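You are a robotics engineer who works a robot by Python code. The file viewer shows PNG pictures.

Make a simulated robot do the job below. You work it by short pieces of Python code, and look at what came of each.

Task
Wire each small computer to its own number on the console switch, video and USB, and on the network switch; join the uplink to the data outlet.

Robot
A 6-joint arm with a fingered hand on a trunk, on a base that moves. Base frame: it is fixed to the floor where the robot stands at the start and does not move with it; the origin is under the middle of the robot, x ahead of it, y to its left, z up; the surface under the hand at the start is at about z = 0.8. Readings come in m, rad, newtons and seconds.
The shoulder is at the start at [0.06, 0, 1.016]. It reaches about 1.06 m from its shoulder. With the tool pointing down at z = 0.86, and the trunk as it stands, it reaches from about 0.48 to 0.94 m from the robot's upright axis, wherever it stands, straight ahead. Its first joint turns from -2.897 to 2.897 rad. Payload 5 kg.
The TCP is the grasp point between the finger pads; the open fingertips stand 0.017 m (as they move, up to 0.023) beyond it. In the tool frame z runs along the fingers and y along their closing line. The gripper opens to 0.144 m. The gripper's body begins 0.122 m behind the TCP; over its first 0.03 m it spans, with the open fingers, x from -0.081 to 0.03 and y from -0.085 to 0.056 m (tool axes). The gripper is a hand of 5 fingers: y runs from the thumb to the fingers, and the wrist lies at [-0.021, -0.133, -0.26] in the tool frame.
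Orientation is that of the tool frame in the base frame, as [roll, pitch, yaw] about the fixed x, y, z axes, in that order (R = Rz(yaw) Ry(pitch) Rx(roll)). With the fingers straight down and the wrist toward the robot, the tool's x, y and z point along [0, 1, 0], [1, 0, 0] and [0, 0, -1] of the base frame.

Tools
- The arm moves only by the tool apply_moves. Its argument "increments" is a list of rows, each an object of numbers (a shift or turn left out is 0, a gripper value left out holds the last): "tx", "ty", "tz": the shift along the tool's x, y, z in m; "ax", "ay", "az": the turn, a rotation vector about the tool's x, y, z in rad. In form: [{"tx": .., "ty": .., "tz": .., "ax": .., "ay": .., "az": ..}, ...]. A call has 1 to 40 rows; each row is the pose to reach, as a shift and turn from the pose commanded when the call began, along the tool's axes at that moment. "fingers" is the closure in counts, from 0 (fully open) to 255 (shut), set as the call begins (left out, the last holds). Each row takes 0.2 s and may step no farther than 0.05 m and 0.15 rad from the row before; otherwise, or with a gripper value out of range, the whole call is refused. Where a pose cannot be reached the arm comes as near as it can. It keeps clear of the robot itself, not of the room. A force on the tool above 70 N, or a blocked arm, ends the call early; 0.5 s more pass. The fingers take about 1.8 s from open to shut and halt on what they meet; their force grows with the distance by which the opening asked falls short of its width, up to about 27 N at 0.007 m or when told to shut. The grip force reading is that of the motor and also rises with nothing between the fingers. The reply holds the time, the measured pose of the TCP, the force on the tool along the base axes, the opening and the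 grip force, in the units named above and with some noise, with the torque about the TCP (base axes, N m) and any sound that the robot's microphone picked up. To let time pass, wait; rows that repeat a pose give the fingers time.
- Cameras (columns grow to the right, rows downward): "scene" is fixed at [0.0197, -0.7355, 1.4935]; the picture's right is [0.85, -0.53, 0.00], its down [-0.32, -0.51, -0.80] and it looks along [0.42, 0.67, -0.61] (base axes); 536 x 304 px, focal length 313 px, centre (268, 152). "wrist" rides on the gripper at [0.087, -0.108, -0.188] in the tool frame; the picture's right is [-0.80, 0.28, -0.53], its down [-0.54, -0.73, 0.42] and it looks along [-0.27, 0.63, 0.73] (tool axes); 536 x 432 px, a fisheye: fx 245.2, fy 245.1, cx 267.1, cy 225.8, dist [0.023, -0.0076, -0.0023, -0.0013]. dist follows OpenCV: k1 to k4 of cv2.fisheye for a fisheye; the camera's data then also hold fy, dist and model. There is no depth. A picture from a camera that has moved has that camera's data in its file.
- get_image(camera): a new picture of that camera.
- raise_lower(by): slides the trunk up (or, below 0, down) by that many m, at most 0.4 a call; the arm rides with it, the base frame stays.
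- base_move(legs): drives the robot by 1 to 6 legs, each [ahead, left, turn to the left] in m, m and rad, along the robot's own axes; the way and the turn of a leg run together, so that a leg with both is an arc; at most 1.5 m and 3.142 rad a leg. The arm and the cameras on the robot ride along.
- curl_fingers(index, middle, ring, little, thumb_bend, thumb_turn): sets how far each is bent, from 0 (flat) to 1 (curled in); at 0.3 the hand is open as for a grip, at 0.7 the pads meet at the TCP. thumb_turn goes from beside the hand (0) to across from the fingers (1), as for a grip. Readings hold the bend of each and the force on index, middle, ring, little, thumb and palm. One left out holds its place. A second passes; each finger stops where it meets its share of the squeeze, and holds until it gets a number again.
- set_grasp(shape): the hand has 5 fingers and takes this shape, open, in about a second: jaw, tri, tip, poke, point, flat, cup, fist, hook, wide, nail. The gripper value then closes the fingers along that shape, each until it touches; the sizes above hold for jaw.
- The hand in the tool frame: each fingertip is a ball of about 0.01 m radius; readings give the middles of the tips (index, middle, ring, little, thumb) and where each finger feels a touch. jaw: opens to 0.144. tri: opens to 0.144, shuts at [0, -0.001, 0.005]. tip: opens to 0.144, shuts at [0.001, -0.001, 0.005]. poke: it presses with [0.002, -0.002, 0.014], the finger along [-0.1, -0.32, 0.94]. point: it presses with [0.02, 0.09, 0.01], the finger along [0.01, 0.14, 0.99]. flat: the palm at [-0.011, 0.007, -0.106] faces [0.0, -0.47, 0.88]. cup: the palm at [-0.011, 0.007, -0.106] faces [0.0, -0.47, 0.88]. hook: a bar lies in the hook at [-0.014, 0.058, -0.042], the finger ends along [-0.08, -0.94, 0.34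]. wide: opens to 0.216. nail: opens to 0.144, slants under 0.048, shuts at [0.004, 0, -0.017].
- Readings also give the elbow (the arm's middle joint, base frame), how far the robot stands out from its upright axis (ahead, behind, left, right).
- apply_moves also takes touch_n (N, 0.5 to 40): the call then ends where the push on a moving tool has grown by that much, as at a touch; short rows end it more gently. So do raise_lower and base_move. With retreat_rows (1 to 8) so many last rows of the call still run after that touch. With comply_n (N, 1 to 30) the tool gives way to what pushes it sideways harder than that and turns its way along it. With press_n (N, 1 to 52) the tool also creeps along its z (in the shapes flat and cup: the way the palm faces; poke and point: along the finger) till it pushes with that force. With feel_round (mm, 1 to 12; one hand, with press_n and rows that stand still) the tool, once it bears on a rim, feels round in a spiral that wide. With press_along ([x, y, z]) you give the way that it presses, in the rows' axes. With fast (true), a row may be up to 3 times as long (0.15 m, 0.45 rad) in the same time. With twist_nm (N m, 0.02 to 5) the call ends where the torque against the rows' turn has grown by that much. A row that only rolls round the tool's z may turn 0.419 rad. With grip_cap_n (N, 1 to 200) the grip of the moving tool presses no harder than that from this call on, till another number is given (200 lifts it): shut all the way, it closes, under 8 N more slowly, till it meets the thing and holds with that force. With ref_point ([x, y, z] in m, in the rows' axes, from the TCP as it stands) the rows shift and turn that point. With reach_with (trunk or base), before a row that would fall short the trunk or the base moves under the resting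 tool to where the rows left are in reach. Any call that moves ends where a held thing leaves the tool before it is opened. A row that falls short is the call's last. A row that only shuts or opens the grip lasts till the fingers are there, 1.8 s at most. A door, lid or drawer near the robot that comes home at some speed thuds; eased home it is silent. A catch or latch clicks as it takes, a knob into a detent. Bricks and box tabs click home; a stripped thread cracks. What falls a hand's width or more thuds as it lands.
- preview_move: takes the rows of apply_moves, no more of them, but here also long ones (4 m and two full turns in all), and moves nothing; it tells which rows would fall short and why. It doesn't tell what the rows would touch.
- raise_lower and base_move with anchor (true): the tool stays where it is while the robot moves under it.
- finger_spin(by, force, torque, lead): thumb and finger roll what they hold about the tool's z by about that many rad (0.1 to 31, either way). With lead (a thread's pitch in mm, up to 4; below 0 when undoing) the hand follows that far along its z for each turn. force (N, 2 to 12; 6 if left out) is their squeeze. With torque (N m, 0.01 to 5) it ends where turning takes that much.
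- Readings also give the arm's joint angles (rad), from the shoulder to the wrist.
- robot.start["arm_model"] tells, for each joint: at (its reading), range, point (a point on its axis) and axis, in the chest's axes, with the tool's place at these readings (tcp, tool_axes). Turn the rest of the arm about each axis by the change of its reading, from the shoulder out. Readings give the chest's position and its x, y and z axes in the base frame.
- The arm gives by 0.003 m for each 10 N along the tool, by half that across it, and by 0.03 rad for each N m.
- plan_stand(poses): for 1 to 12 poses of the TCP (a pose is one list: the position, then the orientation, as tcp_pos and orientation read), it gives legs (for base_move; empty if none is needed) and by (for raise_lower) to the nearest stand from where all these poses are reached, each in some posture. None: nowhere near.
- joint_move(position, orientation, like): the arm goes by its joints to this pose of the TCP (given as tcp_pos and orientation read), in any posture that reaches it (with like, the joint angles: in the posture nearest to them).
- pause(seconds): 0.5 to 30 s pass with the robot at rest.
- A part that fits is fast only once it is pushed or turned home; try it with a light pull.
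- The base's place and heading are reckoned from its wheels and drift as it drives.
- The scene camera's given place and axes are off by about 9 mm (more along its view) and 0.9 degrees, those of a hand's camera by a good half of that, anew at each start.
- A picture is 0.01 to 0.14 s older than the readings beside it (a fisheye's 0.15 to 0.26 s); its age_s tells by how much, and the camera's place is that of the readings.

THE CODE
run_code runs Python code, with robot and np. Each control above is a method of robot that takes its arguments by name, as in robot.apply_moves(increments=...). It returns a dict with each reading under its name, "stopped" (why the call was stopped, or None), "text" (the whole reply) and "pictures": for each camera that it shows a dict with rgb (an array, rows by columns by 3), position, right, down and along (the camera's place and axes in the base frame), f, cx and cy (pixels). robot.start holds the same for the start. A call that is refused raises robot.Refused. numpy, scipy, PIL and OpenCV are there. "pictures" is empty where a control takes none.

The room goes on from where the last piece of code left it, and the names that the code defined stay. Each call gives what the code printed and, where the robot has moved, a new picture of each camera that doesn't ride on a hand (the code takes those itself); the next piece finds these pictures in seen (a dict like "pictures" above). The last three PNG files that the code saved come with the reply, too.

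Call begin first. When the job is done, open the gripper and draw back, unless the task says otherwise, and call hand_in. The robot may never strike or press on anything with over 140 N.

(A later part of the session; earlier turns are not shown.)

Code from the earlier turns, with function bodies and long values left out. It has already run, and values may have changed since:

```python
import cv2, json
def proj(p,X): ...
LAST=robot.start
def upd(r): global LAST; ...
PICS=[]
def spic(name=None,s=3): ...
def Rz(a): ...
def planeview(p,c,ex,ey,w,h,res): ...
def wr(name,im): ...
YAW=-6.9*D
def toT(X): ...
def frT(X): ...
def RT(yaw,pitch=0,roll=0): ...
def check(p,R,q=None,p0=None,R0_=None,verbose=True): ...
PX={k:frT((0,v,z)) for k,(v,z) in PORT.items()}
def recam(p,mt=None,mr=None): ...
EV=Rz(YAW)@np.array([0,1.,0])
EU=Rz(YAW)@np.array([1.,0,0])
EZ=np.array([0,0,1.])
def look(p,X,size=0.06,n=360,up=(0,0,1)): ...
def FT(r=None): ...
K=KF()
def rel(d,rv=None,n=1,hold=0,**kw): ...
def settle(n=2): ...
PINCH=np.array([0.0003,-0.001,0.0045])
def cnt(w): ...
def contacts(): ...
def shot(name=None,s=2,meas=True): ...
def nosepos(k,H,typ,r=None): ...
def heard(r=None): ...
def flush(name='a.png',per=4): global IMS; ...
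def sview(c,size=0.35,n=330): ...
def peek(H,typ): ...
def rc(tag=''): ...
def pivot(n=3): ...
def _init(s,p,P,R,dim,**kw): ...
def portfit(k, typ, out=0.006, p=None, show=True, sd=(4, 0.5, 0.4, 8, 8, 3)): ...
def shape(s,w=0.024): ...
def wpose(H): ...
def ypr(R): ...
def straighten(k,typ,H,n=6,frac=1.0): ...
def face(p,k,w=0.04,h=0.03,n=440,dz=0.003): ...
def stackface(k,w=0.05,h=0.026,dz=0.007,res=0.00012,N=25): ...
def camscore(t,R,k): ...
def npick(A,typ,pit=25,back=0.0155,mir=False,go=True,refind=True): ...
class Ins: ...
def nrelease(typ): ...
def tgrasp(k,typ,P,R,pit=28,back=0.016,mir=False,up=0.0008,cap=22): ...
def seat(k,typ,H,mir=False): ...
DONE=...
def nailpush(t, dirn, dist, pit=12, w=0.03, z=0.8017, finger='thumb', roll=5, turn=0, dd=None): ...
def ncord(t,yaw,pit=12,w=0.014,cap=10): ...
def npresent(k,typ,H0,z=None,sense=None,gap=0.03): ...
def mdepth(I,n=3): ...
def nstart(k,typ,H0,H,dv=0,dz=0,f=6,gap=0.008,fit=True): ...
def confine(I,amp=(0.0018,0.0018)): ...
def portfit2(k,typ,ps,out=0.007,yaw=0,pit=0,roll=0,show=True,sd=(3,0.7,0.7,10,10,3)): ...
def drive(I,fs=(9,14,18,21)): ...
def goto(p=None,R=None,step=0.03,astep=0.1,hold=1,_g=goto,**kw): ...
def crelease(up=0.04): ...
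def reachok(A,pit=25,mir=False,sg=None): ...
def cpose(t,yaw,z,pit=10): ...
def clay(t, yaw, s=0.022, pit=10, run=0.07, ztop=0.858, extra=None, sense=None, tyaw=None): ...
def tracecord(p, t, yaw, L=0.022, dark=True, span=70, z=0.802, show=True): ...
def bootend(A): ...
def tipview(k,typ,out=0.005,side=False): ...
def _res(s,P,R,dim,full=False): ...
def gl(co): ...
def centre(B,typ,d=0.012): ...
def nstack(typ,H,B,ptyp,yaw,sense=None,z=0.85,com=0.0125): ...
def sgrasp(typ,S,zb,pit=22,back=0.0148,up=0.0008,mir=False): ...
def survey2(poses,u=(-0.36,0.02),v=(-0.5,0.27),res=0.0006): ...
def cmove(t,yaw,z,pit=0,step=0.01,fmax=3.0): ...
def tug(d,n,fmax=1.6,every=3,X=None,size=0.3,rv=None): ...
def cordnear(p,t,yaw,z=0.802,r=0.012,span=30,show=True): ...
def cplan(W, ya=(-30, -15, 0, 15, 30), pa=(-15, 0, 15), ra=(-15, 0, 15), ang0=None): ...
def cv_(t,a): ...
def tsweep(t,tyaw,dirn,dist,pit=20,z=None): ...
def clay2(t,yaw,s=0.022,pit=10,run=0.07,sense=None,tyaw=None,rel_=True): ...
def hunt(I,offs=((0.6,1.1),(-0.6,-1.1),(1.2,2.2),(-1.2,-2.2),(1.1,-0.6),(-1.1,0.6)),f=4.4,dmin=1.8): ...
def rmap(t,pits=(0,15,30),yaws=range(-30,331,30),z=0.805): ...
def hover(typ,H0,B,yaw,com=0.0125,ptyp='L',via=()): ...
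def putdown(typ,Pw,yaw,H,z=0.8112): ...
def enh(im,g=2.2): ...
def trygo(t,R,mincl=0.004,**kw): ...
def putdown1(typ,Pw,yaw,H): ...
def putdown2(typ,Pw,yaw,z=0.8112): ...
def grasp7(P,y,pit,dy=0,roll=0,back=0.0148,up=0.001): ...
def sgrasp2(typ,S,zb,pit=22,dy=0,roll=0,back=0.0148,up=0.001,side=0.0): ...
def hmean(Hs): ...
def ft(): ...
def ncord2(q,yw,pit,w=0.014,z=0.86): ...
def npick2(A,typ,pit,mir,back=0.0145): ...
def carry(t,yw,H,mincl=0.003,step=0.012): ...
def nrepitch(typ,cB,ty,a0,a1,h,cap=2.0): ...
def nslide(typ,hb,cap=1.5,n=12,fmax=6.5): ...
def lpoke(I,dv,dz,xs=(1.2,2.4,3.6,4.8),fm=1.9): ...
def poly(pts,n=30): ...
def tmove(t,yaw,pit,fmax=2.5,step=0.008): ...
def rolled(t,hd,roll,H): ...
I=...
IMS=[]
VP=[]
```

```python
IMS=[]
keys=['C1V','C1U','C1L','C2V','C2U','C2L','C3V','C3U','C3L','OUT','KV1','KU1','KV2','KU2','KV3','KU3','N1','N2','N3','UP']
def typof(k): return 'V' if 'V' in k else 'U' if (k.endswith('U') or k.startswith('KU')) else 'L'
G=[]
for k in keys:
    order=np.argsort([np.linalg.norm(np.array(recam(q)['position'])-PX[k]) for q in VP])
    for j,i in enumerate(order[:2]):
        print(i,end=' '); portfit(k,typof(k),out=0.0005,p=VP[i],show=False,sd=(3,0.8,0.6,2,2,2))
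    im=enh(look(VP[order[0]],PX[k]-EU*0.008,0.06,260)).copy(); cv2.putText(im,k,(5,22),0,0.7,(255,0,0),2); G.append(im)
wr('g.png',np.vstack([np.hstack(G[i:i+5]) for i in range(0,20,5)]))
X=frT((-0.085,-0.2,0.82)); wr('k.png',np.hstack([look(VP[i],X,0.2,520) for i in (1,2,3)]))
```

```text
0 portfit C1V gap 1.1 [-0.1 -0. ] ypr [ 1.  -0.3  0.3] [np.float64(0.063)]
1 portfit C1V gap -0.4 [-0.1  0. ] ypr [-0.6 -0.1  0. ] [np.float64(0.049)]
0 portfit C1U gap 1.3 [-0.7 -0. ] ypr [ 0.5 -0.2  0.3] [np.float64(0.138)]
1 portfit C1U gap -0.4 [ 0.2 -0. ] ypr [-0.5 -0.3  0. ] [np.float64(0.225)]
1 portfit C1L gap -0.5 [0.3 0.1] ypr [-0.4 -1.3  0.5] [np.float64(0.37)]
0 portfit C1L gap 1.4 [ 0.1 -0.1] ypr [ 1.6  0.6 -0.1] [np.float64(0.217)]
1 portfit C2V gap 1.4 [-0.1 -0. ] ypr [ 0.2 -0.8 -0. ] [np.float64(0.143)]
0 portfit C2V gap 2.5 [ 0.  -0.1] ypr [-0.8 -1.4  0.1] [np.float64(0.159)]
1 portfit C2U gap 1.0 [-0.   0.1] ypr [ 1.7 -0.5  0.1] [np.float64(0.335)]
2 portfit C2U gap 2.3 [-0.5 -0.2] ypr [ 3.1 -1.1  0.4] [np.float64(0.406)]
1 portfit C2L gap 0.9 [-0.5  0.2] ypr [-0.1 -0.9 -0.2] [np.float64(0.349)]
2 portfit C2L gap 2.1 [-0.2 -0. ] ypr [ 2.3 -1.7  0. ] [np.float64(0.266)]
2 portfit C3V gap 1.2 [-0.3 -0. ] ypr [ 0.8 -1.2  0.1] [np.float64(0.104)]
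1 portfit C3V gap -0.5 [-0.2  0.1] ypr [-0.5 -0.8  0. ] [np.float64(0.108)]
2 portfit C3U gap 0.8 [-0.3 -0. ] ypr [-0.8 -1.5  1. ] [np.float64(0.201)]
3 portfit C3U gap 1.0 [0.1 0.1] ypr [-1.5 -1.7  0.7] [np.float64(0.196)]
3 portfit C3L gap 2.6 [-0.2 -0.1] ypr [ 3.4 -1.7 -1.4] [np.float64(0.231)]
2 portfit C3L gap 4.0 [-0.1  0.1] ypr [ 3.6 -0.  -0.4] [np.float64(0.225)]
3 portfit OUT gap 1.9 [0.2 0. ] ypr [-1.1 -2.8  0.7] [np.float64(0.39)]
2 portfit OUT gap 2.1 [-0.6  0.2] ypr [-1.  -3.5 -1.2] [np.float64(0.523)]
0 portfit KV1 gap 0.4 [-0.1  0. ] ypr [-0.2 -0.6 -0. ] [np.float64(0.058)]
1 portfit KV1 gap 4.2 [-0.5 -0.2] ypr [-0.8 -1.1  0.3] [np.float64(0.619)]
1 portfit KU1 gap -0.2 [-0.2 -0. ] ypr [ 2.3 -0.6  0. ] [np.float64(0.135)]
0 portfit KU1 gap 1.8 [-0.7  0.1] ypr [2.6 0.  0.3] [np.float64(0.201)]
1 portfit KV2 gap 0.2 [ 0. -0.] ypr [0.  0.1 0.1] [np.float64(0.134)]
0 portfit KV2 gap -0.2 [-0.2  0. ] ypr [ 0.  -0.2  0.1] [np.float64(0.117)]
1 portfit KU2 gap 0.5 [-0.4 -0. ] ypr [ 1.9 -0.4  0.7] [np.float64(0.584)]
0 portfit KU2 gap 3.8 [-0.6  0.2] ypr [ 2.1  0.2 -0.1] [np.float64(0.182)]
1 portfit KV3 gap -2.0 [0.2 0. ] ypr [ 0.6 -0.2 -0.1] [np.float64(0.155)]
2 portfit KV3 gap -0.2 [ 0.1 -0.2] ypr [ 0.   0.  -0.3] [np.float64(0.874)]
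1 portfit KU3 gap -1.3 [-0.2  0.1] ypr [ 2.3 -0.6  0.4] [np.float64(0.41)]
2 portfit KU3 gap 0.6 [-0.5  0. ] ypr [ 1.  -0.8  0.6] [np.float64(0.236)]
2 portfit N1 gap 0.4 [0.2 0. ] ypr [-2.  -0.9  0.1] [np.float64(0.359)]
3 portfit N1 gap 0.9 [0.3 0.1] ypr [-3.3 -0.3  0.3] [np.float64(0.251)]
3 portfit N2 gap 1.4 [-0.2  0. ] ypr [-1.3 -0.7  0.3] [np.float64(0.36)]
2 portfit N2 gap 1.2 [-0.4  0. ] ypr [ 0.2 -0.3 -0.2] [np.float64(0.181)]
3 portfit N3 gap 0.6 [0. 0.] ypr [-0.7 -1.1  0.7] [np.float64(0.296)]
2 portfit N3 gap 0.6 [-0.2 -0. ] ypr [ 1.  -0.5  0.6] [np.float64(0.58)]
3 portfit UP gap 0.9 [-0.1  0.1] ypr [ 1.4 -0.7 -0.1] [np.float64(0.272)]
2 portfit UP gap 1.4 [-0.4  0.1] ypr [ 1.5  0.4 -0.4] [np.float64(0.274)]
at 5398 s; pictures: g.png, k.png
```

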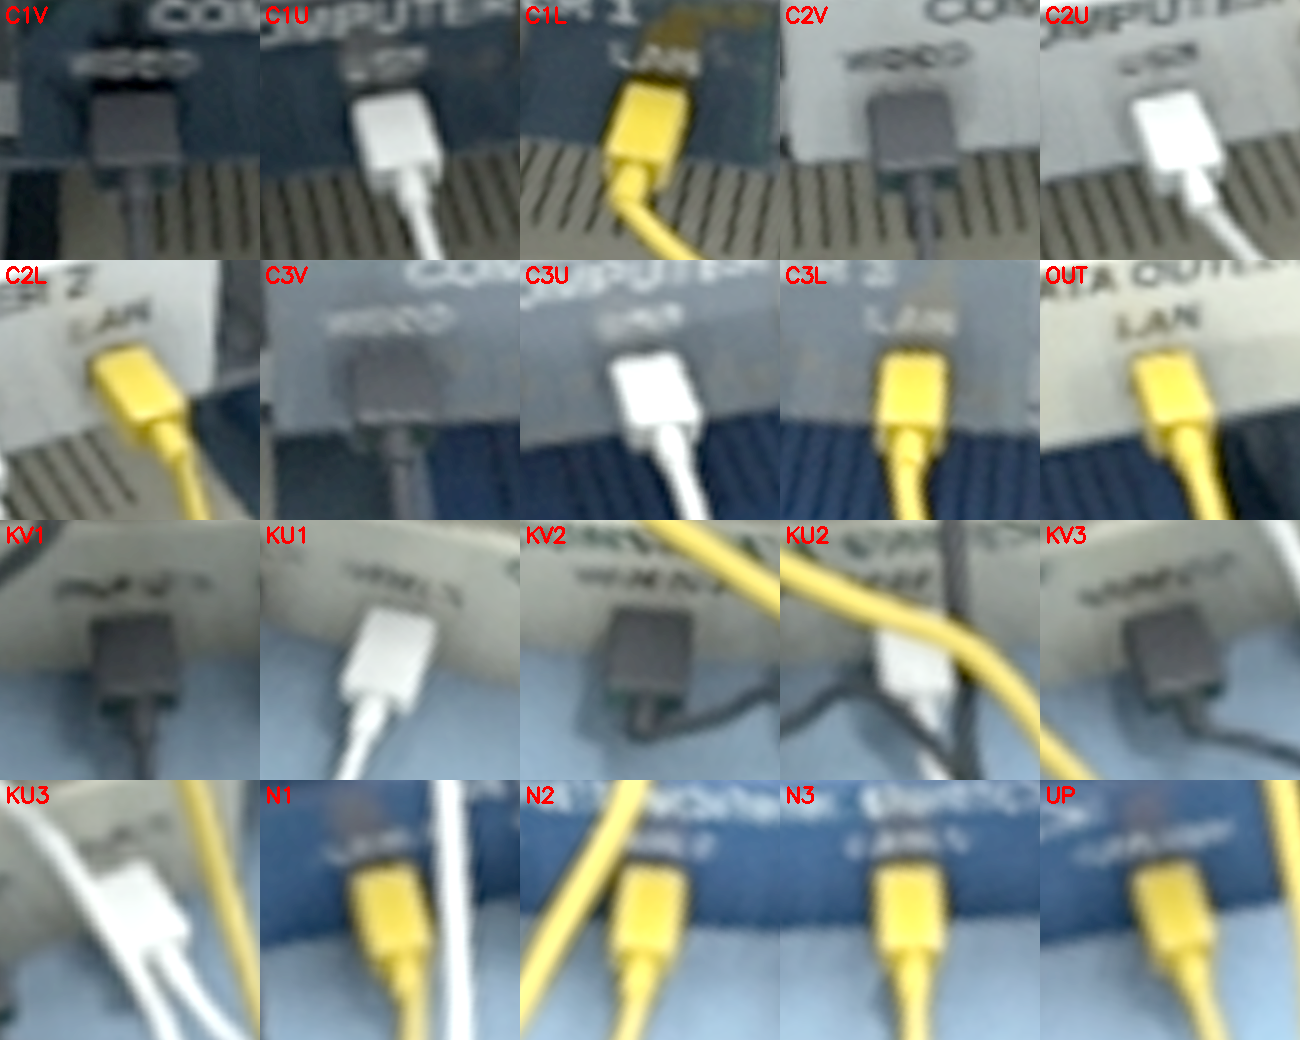

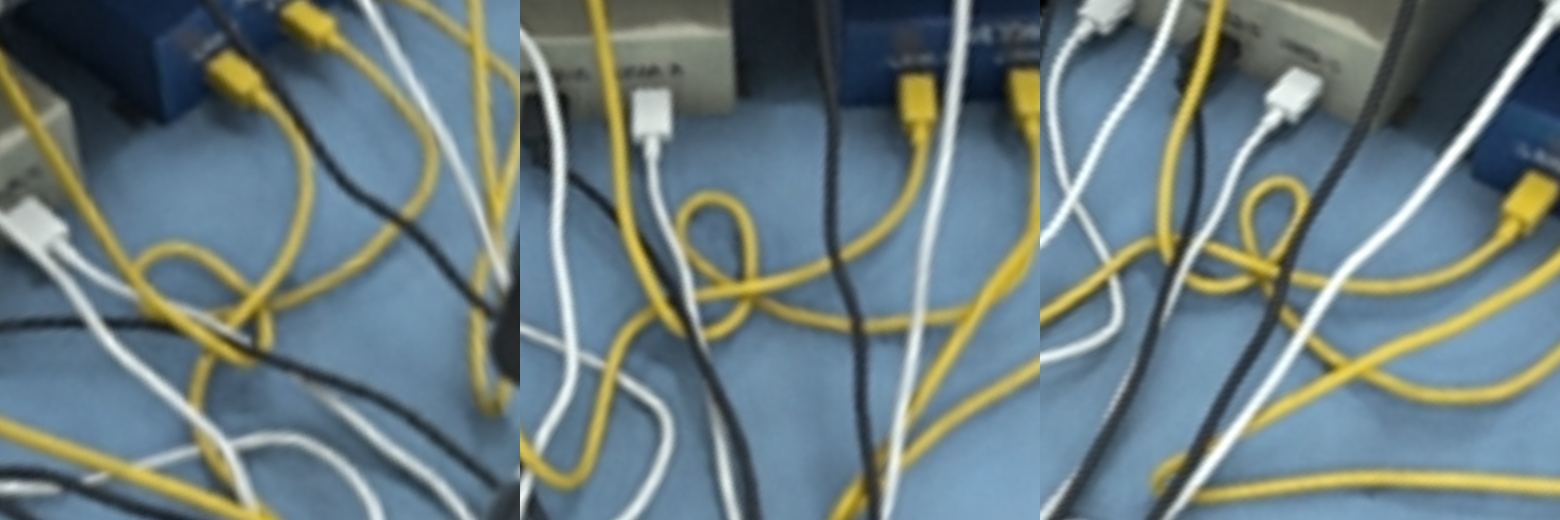

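```python
IMS=[]; VQ=[]
try:
    rel((0.02,0,0.06),n=4)
    for v in (-0.47,-0.36,-0.27,-0.18,-0.09,-0.02):
        t=(-0.095,v,0.99); R=RT(0,10); q,m,j,e,cl=check(frT(t),R,verbose=False); print(v,round(m,2),round(j,2),cl)
        assert m>0.03 and j<0.45 and min(cl['dev'],cl['wall'])>0.02
        goto(frT(t),R,step=0.02,astep=0.06); settle(1); VQ.append(shot())
    G=[]
    for k in keys:
        order=np.argsort([abs(toT(np.array(recam(q)['position']))[1]-toT(PX[k])[1]) for q in VQ])
        for i in order[:2]: print(i,end=' '); portfit(k,typof(k),out=0.0005,p=VQ[i],show=False,sd=(3,0.8,0.6,2,2,2))
        im=enh(look(VQ[order[0]],PX[k]-EU*0.008,0.05,260,up=EU)).copy(); cv2.putText(im,k,(5,22),0,0.7,(255,0,0),2); G.append(im)
    wr('g.png',np.vstack([np.hstack(G[i:i+5]) for i in range(0,20,5)]))
finally: flush()
```

```text
-0.47 0.45 0.18 {'table': 0.176, 'dev': 0.087, 'wall': 0.276, 'back': 0.145}
-0.36 0.72 0.03 {'table': 0.176, 'dev': 0.087, 'wall': 0.298, 'back': 0.145}
-0.27 0.68 0.03 {'table': 0.176, 'dev': 0.086, 'wall': 0.276, 'back': 0.144}
-0.18 0.67 0.03 {'table': 0.176, 'dev': 0.087, 'wall': 0.239, 'back': 0.145}
-0.09 0.67 0.03 {'table': 0.176, 'dev': 0.086, 'wall': 0.149, 'back': 0.145}
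-0.02 0.73 0.03 {'table': 0.175, 'dev': 0.086, 'wall': 0.079, 'back': 0.144}
5 portfit C1V gap -0.3 [0.3 0. ] ypr [ 0.7 -0.3 -0.3] [np.float64(0.132)]
4 portfit C1V gap -0.6 [-0.3  0. ] ypr [-0.1  0.4  0.6] [np.float64(0.156)]
5 portfit C1U gap 1.1 [-0.5 -0. ] ypr [1.4 0.6 0.2] [np.float64(0.321)]
4 portfit C1U gap 1.2 [ 0.2 -0.1] ypr [ 0.3  0.6 -0.6] [np.float64(0.213)]
4 portfit C1L gap 1.3 [ 0.  -0.1] ypr [0.  0.1 0.2] [np.float64(0.343)]
5 portfit C1L gap 0.8 [-0.3  0.1] ypr [0.1 0.2 2. ] [np.float64(0.406)]
3 portfit C2V gap 0.5 [-0.5  0.2] ypr [-0.6 -0.2 -1.2] [np.float64(0.381)]
4 portfit C2V gap 0.5 [-0.5 -0. ] ypr [-1.4 -0.7  2.4] [np.float64(0.288)]
3 portfit C2U gap 1.0 [-0.3  0. ] ypr [1.7 0.8 1.6] [np.float64(0.358)]
2 portfit C2U gap 1.0 [-0.5 -0.2] ypr [ 1.3 -0.   0.7] [np.float64(0.34)]
2 portfit C2L gap 0.8 [ 0.1 -0. ] ypr [2.  0.2 1.2] [np.float64(0.382)]
3 portfit C2L gap 1.1 [-0.9 -0. ] ypr [-0.1 -1.   0.6] [np.float64(0.403)]
1 portfit C3V gap -0.0 [-0.1  0.2] ypr [-0.5  0.8 -0.2] [np.float64(0.178)]
2 portfit C3V gap -0.8 [-0.4  0.1] ypr [-2.2 -0.7  1.3] [np.float64(0.21)]
1 portfit C3U gap 1.3 [-0.2 -0.2] ypr [-1.4  0.7  0.8] [np.float64(0.258)]
0 portfit C3U gap 1.6 [ 0.2 -0. ] ypr [ 0.3 -0.2  1.9] [np.float64(0.19)]
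0 portfit C3L gap 2.3 [-0.5 -0.2] ypr [3.2 0.5 0.7] [np.float64(0.2)]
1 portfit C3L gap 1.9 [-0.3 -0.1] ypr [ 3.5  0.2 -0.5] [np.float64(0.282)]
0 portfit OUT gap 1.0 [ 0.3 -0. ] ypr [-0.7 -0.3  0.9] [np.float64(0.344)]
1 portfit OUT gap 0.3 [0.5 0.1] ypr [-0.9 -0.6 -0.9] [np.float64(0.406)]
5 portfit KV1 gap -0.8 [0.1 0. ] ypr [ 0.2  0.1 -0.4] [np.float64(0.13)]
4 portfit KV1 gap -3.7 [-3.7 -0.6] ypr [-4.3 -0.4  1.7] [np.float64(0.69)]
4 portfit KU1 gap 0.3 [-0.6  0. ] ypr [ 2.3 -0.5 -0.7] [np.float64(0.188)]
5 portfit KU1 gap -4.0 [0.5 0.1] ypr [-3.2 -0.1  0.3] [np.float64(0.431)]
4 portfit KV2 gap -0.3 [0.1 0. ] ypr [0.6 0.2 0.2] [np.float64(0.323)]
3 portfit KV2 gap -0.0 [0.2 0. ] ypr [ 0.9 -0.1  0. ] [np.float64(0.22)]
3 portfit KU2 gap 0.1 [-1.1 -0. ] ypr [ 2.  -0.4 -0.2] [np.float64(0.258)]
4 portfit KU2 gap -0.1 [-0.6 -0. ] ypr [ 2.6 -0.4 -0.1] [np.float64(0.247)]
3 portfit KV3 gap -3.9 [-2.1  0.3] ypr [2.4 1.7 0.8] [np.float64(0.456)]
2 portfit KV3 gap -0.5 [0.3 0. ] ypr [-0.  0. -0.] [np.float64(0.289)]
2 portfit KU3 gap 0.1 [-0.5  0. ] ypr [ 1.5 -0.1 -0.3] [np.float64(0.313)]
3 portfit KU3 gap 0.3 [-0.8  0.1] ypr [ 1.3  0.3 -0.1] [np.float64(0.226)]
1 portfit N1 gap -3.6 [-0.2  0.1] ypr [3.3 1.8 0.7] [np.float64(0.47)]
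0 portfit N1 gap 0.9 [-0.6 -0.1] ypr [-3.8  1.5  0.1] [np.float64(0.287)]
0 portfit N2 gap 0.4 [-0.6 -0.1] ypr [-0.9  0.5  0.6] [np.float64(0.19)]
1 portfit N2 gap -0.9 [-0.3  0.1] ypr [0.1 1.1 0.3] [np.float64(0.253)]
0 portfit N3 gap 0.5 [-0.4 -0. ] ypr [-0.7  0.   0.4] [np.float64(0.144)]
1 portfit N3 gap -0.7 [0.3 0.1] ypr [1.  0.8 0.4] [np.float64(0.355)]
0 portfit UP gap -1.3 [-0.4  0.1] ypr [1.2 0.8 0.1] [np.float64(0.293)]
1 portfit UP gap 1.0 [-0.1  0.2] ypr [ 2.1  1.  -0.2] [np.float64(0.183)]
at 5421 s; pictures: scene, g.png
```

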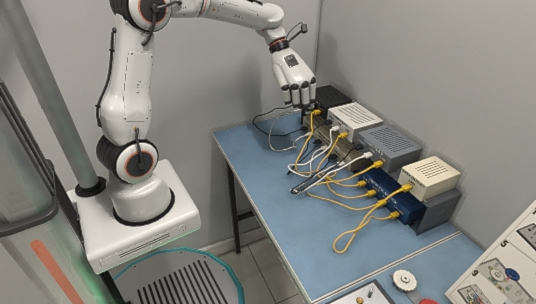

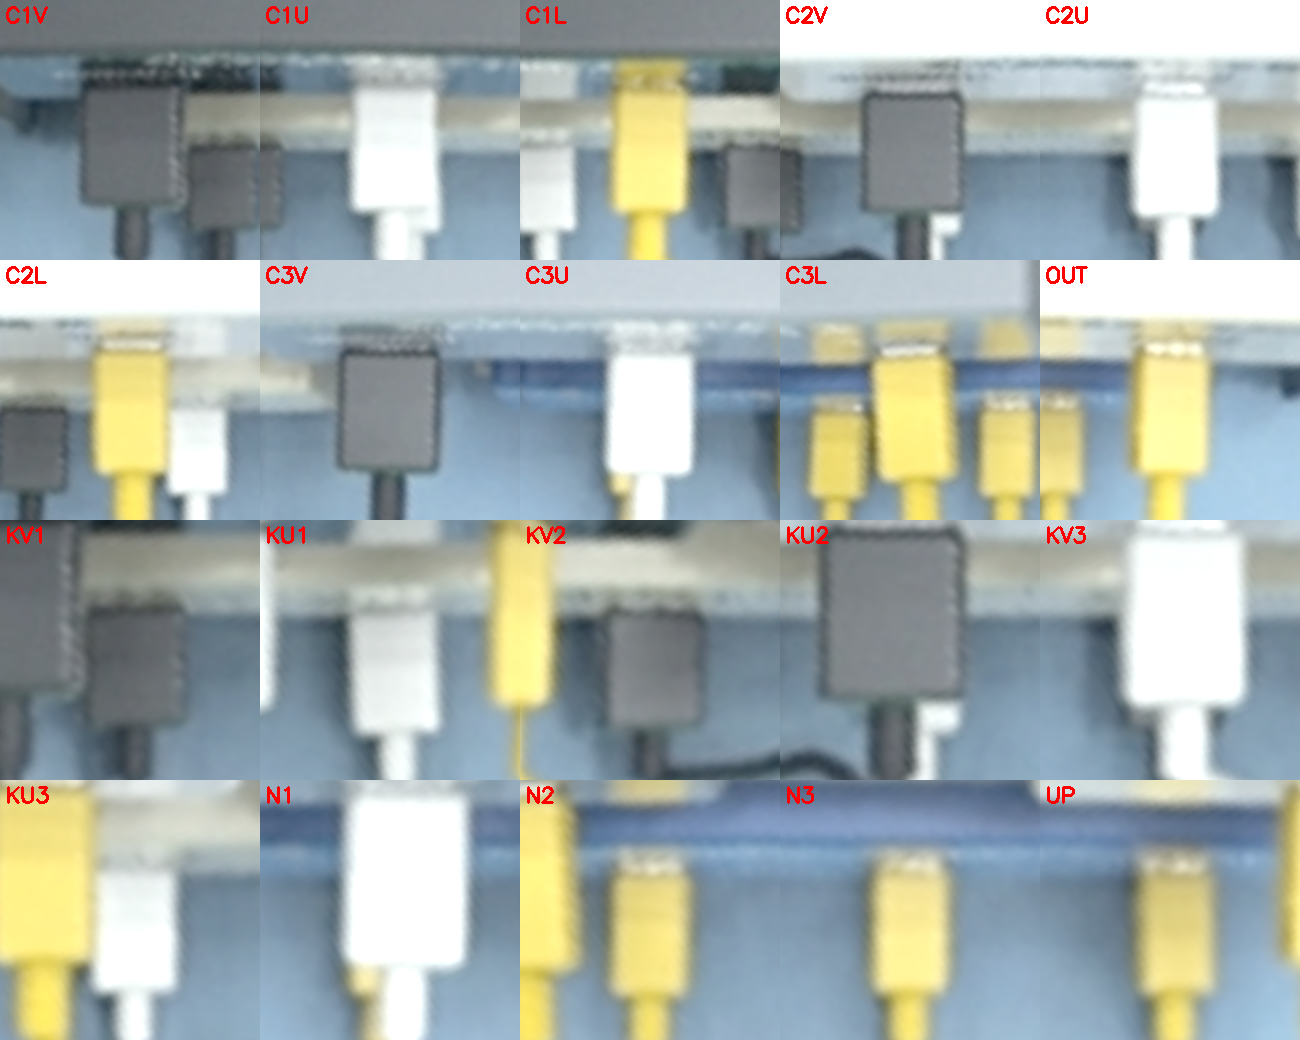

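```python
IMS=[]
try:
    k='C3L'; typ='L'; R=RT(0,18); g=PX[k]-EU*(0.002+0.016)-R@PINCH+EV*(-0.0008)
    assert trygo(toT(g+[0,0,0.06]-EU*0.03),R,fingers=cnt(0.023),grip_cap_n=5)
    check(g,R); goto(g+[0,0,0.03]-EU*0.005,R,step=0.01); settle(1); P_,R_=portfit(k,typ,out=0.0015,sd=(3,0.8,0.6,3,2,2))
    goto(g,R,step=0.005,touch_n=3); goto(g,R); rc()
    H=(K.R.T@(PX[k]-EU*0.002-K.p),K.R.T@Rz(YAW))
    rel((0,0,0),hold=4,fingers=255,grip_cap_n=6,meas=False); rel((0,0,0),hold=4,fingers=255,grip_cap_n=20,meas=False); rc('grip'); assert contacts() is not None
    for i in range(9):
        f=FT(); lat_=np.clip(f[1:]*0.0003,-0.0005,0.0005)*(np.abs(f[1:])>0.7)
        rel((0.001,*lat_),hold=2,meas=False); print(i+1,np.round(FT(),1),np.round(nosepos(k,H,typ),1),heard())
        if FT()[0]<-13: break
    peek(H,typ); IMS=[enh(i) for i in IMS]
finally: flush()
```

```text
q [ 0.3   0.34  0.    1.72 -1.09  0.99  1.74] margin 0.75 jump 0.03 err 0.0000 {'table': 0.122, 'dev': 0.009, 'wall': 0.288, 'back': 0.098}
portfit C3L gap 1.5 [-0.7  0.2] ypr [1.3 1.  1.3] [np.float64(0.24)]
 w 0.0257 ff 0.0 0.0 F [ 0.4 -0.6  0.3] None [[0.2, 20.6, 4.8], [0.2, -23.7, 3.6]]
grip w 0.0117 ff 17.0 16.7 F [-1.3 -0.2  0.2] [[-1.3, -6.1, 0.5], [1.3, 7.4, -0.3]] [[2.7, 15.0, 4.6], [0.2, -13.6, 3.7]]
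1 [-2.9 -0.4 -0.1] [ 9.3  1.1 -1.4] []
2 [-5.8 -0.7  0.7] [ 9.5  1.1 -1.5] []
3 [-8.   0.8  0.7] [10.1  0.8 -1.7] []
4 [-9.2 -0.2 -0.1] [10.5  1.3 -1.3] []
5 [-11.4   0.4   1.6] [10.9  1.4 -1.4] []
6 [-11.7   0.2  -0.1] [11.   0.1 -1.3] []
7 [-13.7   1.6   0.8] [11.5  0.7 -1.1] []
at 5441 s; pictures: scene, a.png
```

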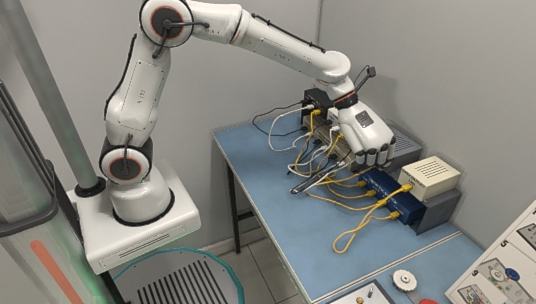

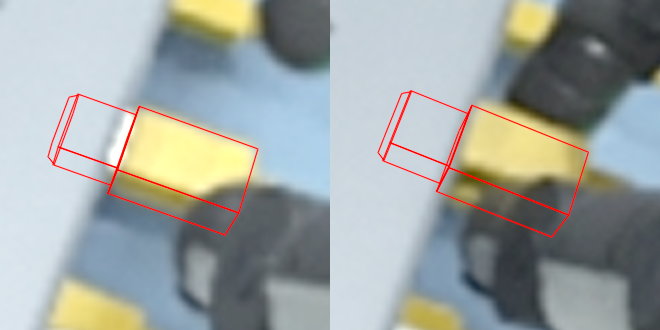

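```python
IMS=[]
try:
    for i in range(14):
        f=FT(); lat_=np.clip(f[1:]*0.0003,-0.0005,0.0005)*(np.abs(f[1:])>0.6)
        rel((-0.002 if f[0]<-5 else -0.0008,*lat_),hold=2,meas=False)
        if heard(): print(heard())
        if FT()[0]>2.5: break
    print('pull',np.round(FT(),1),np.round(nosepos(k,H,typ),1))
    for i in range(8):
        rel((0.0012,0,0),hold=2,meas=False)
        if FT()[0]<-6: break
    print('push',np.round(FT(),1),np.round(nosepos(k,H,typ),1),heard())
    for i in range(8):
        f=FT(); lat_=np.clip(f[1:]*0.0003,-0.0005,0.0005)*(np.abs(f[1:])>0.6)
        if f[0]>-2.0: break
        rel((-0.001,*lat_),hold=2,meas=False)
    rel((0,0,0),hold=4,fingers=cnt(0.022)); rel((-0.002,0,0.012),n=3); rel((-0.02,0,0.03),n=3,hold=1); settle(1)
    portfit(k,typ,out=0.001,sd=(3,0.8,0.6,3,2,2))
    goto(frT((-0.095,-0.36,0.99)),RT(0,10),step=0.015); settle(1); p=shot(); portfit(k,typ,out=0.0005,p=p,show=False,sd=(3,0.8,0.6,2,2,2))
    for kk in ('C3V','C3U','C3L','OUT'): IMS.append(enh(look(p,PX[kk]-EU*0.008,0.05,330,up=EU)))
finally: flush(per=5)
```

```text
pull [ 2.6  0.4 -0.2] [9.2 2.5 0.3]
push [-7.4 -0.6 -0.2] [10.2  2.  -0.1] []
portfit C3L gap 0.7 [ 0.2 -0.1] ypr [ 1.8 -0.  -0.1] [np.float64(0.201)]
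portfit C3L gap 0.7 [-0.1 -0. ] ypr [ 1.7  0.8 -0.4] [np.float64(0.299)]
at 5460 s; pictures: scene, a.png
```

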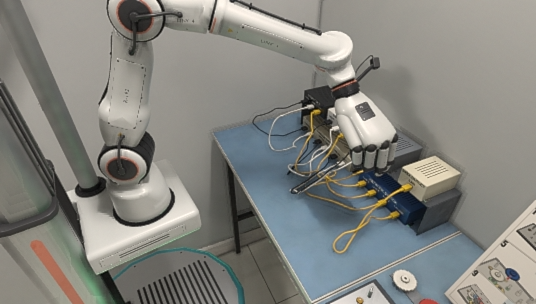

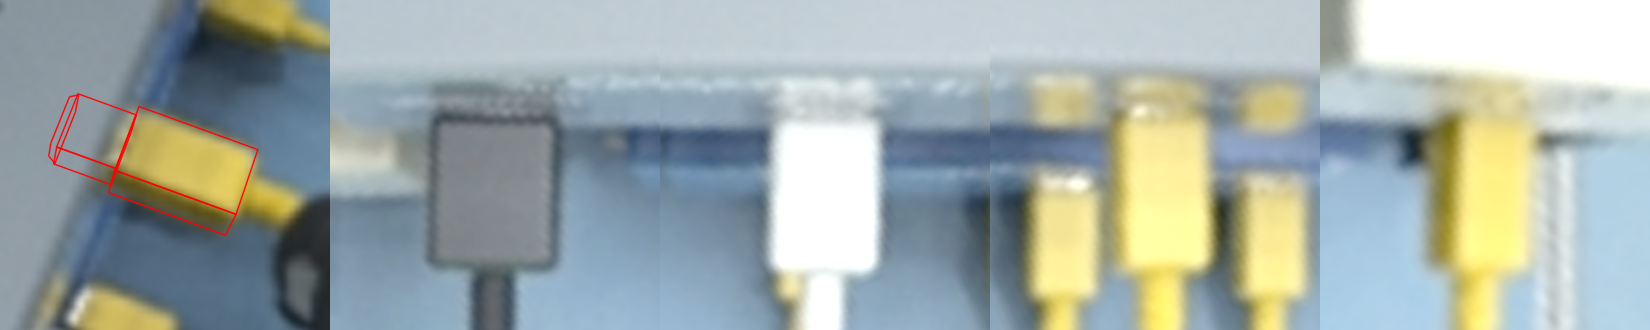

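```python
IMS=[]
try:
    assert trygo((-0.2,-0.27,1.04),RT(15,10))
    assert trygo((-0.25,-0.2,1.05),RT(20,0)); upd(robot.set_grasp(shape='jaw')); rel((0,0,0),hold=8,fingers=0,grip_cap_n=200)
    r=robot.pause(seconds=3); upd(r); print(r['text'][:420], heard())
    # labels, flattened from the front pictures
    def facev(q,v0,v1,z0,z1,res=0.00025): return planeview(recam(q),frT((0,(v0+v1)/2,(z0+z1)/2)),-EV,-EZ,v1-v0,z1-z0,res)
    rows=[np.hstack([facev(VP[0],-0.02,0.14,0.80,0.97)[:680,:640],facev(VP[1],-0.18,-0.02,0.80,0.97)[:680,:640],facev(VP[2],-0.34,-0.18,0.80,0.97)[:680,:640],facev(VP[3],-0.47,-0.34,0.80,0.97)[:680,:520]])]
    wr('l.png',cv2.resize(enh(rows[0]),None,fx=0.65,fy=0.65,interpolation=cv2.INTER_AREA))
    s=spic(); wr('s.png',cv2.resize(s['rgb'][60:304,200:536],None,fx=3.5,fy=3.5,interpolation=cv2.INTER_CUBIC))
    s0=robot.start['pictures']['scene']['rgb']; wr('s0.png',cv2.resize(s0[60:304,200:536],None,fx=3.5,fy=3.5,interpolation=cv2.INTER_CUBIC))
finally: flush()
```

```text
time: 5469.9
tcp_pos: [0.4407, -0.1671, 1.0497]
orientation: [3.141, -0.001, 0.227]
force: [-0.1, 0.3, -0.2]
mean force: [0.01, 0.01, 0.06]
torque: [-0.01, 0.01, 0.02]
width: 0.1413
finger_force: 0.1
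shape: jaw
bend: [0.3, 0.3, 0.3, 0.31, 0.31, 0.97]
finger forces: [0.1, 0.0, 0.0, 0.0, 0.1, 0.1]
fingertips: [[0.0094, 0.0817, 0.0042], [-0.016, 0.0826, 0.0053], [-0.039, 0.0822, 0.0017], [-0.0604, 0.08, -0.0268], [-0.00 []
at 5470 s; pictures: scene, l.png, s.png, s0.png
```

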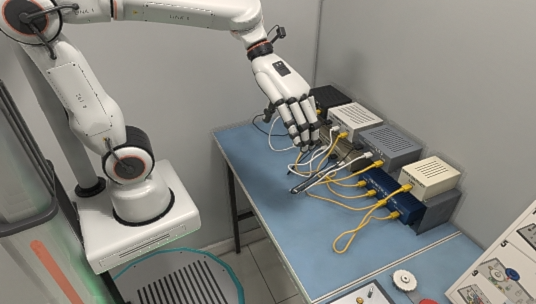

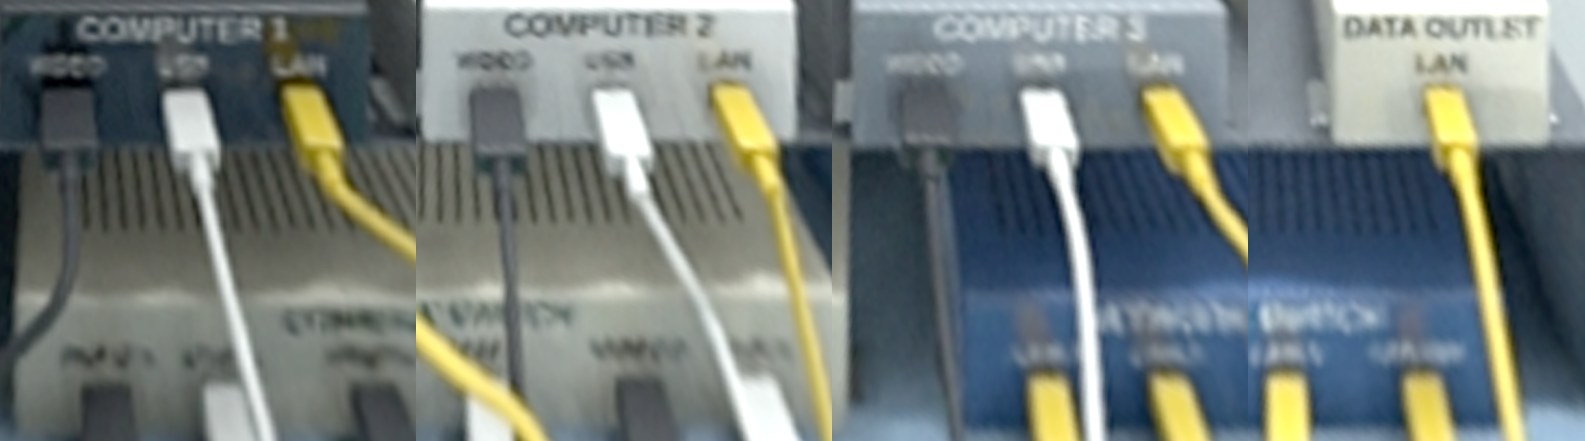

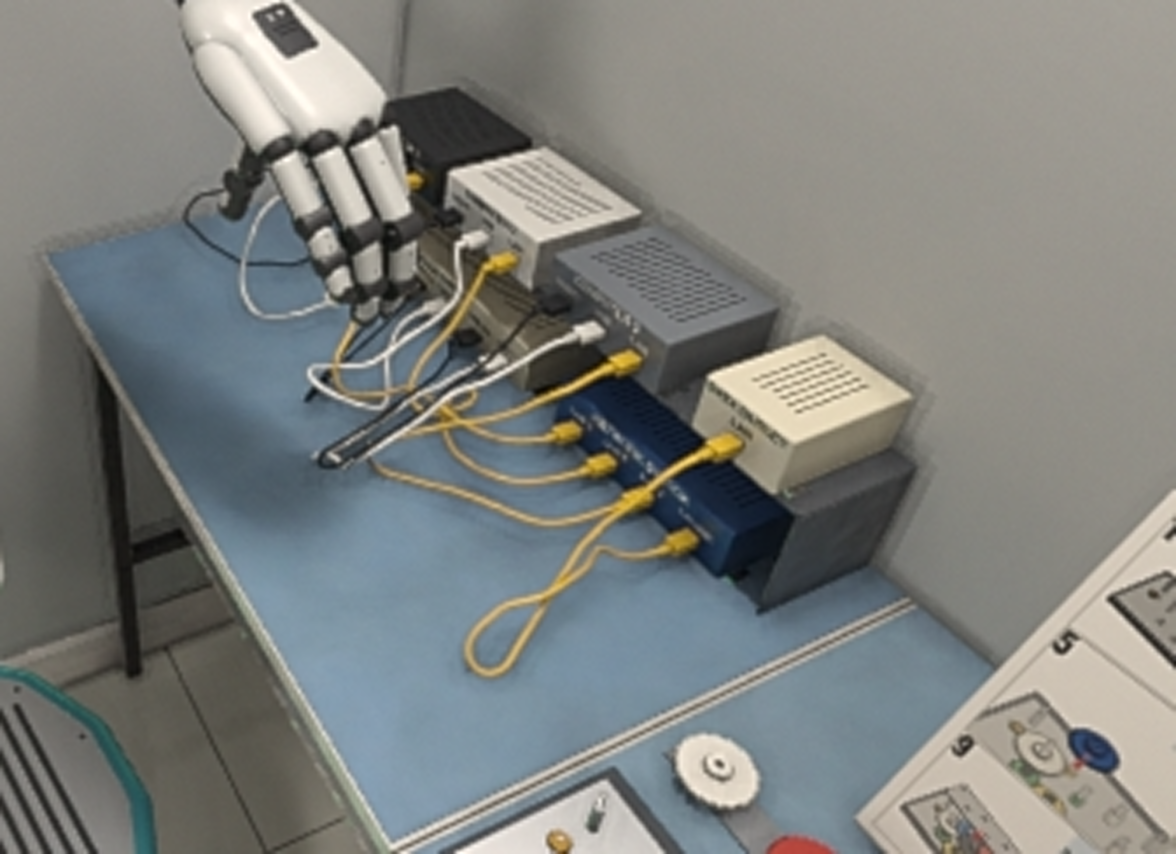

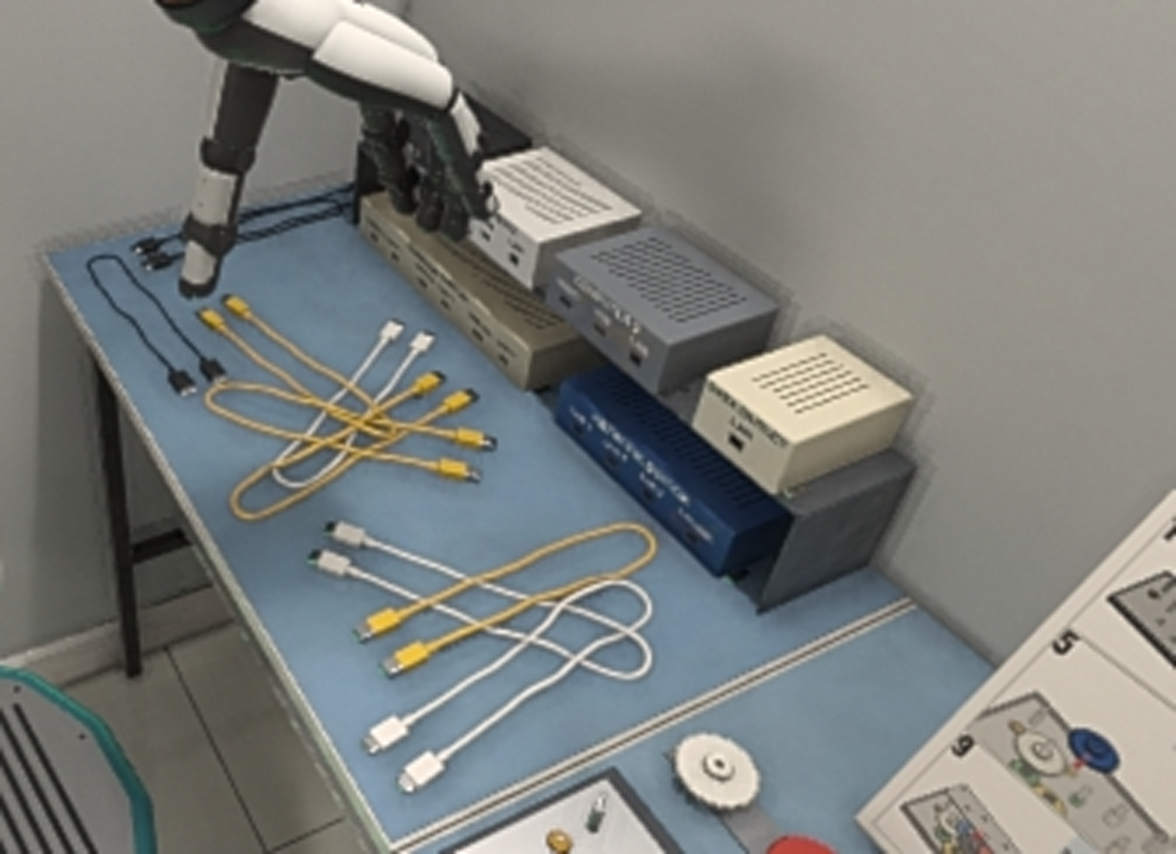

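```python
print(len(PICS)); pos=np.array([toT(np.array(recam(q)['position'])) for q in PICS]); rows=[]
for k in ('KV1','KU1','KV2','KU2','KV3','KU3','N1','N2','N3','UP'):
    X=PX[k]+EZ*0.014; t=toT(X); d=pos-t; L=np.linalg.norm(d,axis=1); sc=(-d[:,0]/L)/L; col=[]
    for i in np.argsort(-sc):
        q=recam(PICS[i]); uv=np.array(proj(q,X)).ravel()[:2]
        if not (40<uv[0]<496 and 15<uv[1]<415) or np.hypot(uv[0]-267,uv[1]-226)>250 or (uv[0]>245 and uv[1]>150): continue
        if any(np.linalg.norm(pos[i]-pos[j])<0.03 for j,_ in col): continue
        col.append((i,enh(planeview(q,X,-EV,-EZ,0.044,0.022,0.044/150*0.9999))[:75,:150]))
        if len(col)==4: break
    im=np.vstack([np.full((24,150,3),255,np.uint8)]+[c for _,c in col]+[np.zeros((75,150,3),np.uint8)]*(4-len(col))); cv2.putText(im,k,(5,18),0,0.6,(255,0,0),2); rows.append(im)
wr('l.png',np.hstack(rows))
```

```text
782
at 5470 s; pictures: l.png
```

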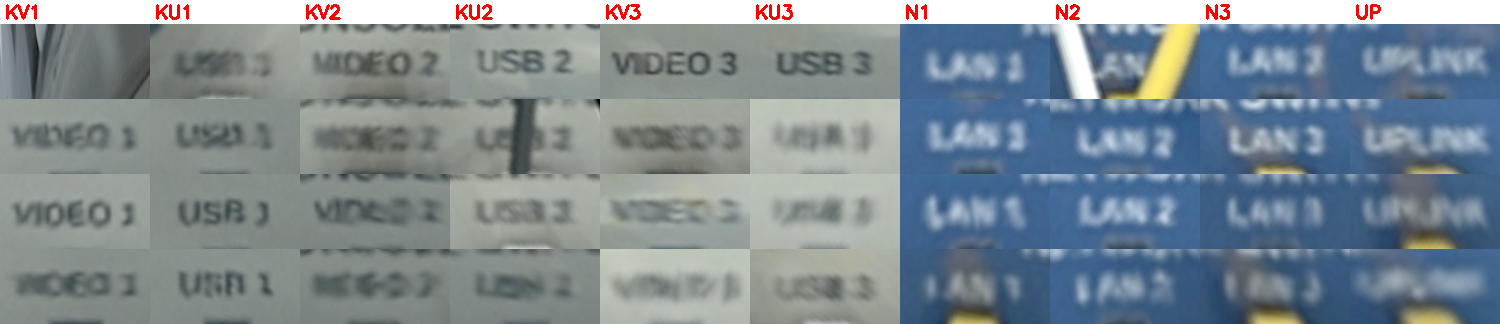

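Request:
hand_in()

```text
Handed in.
```

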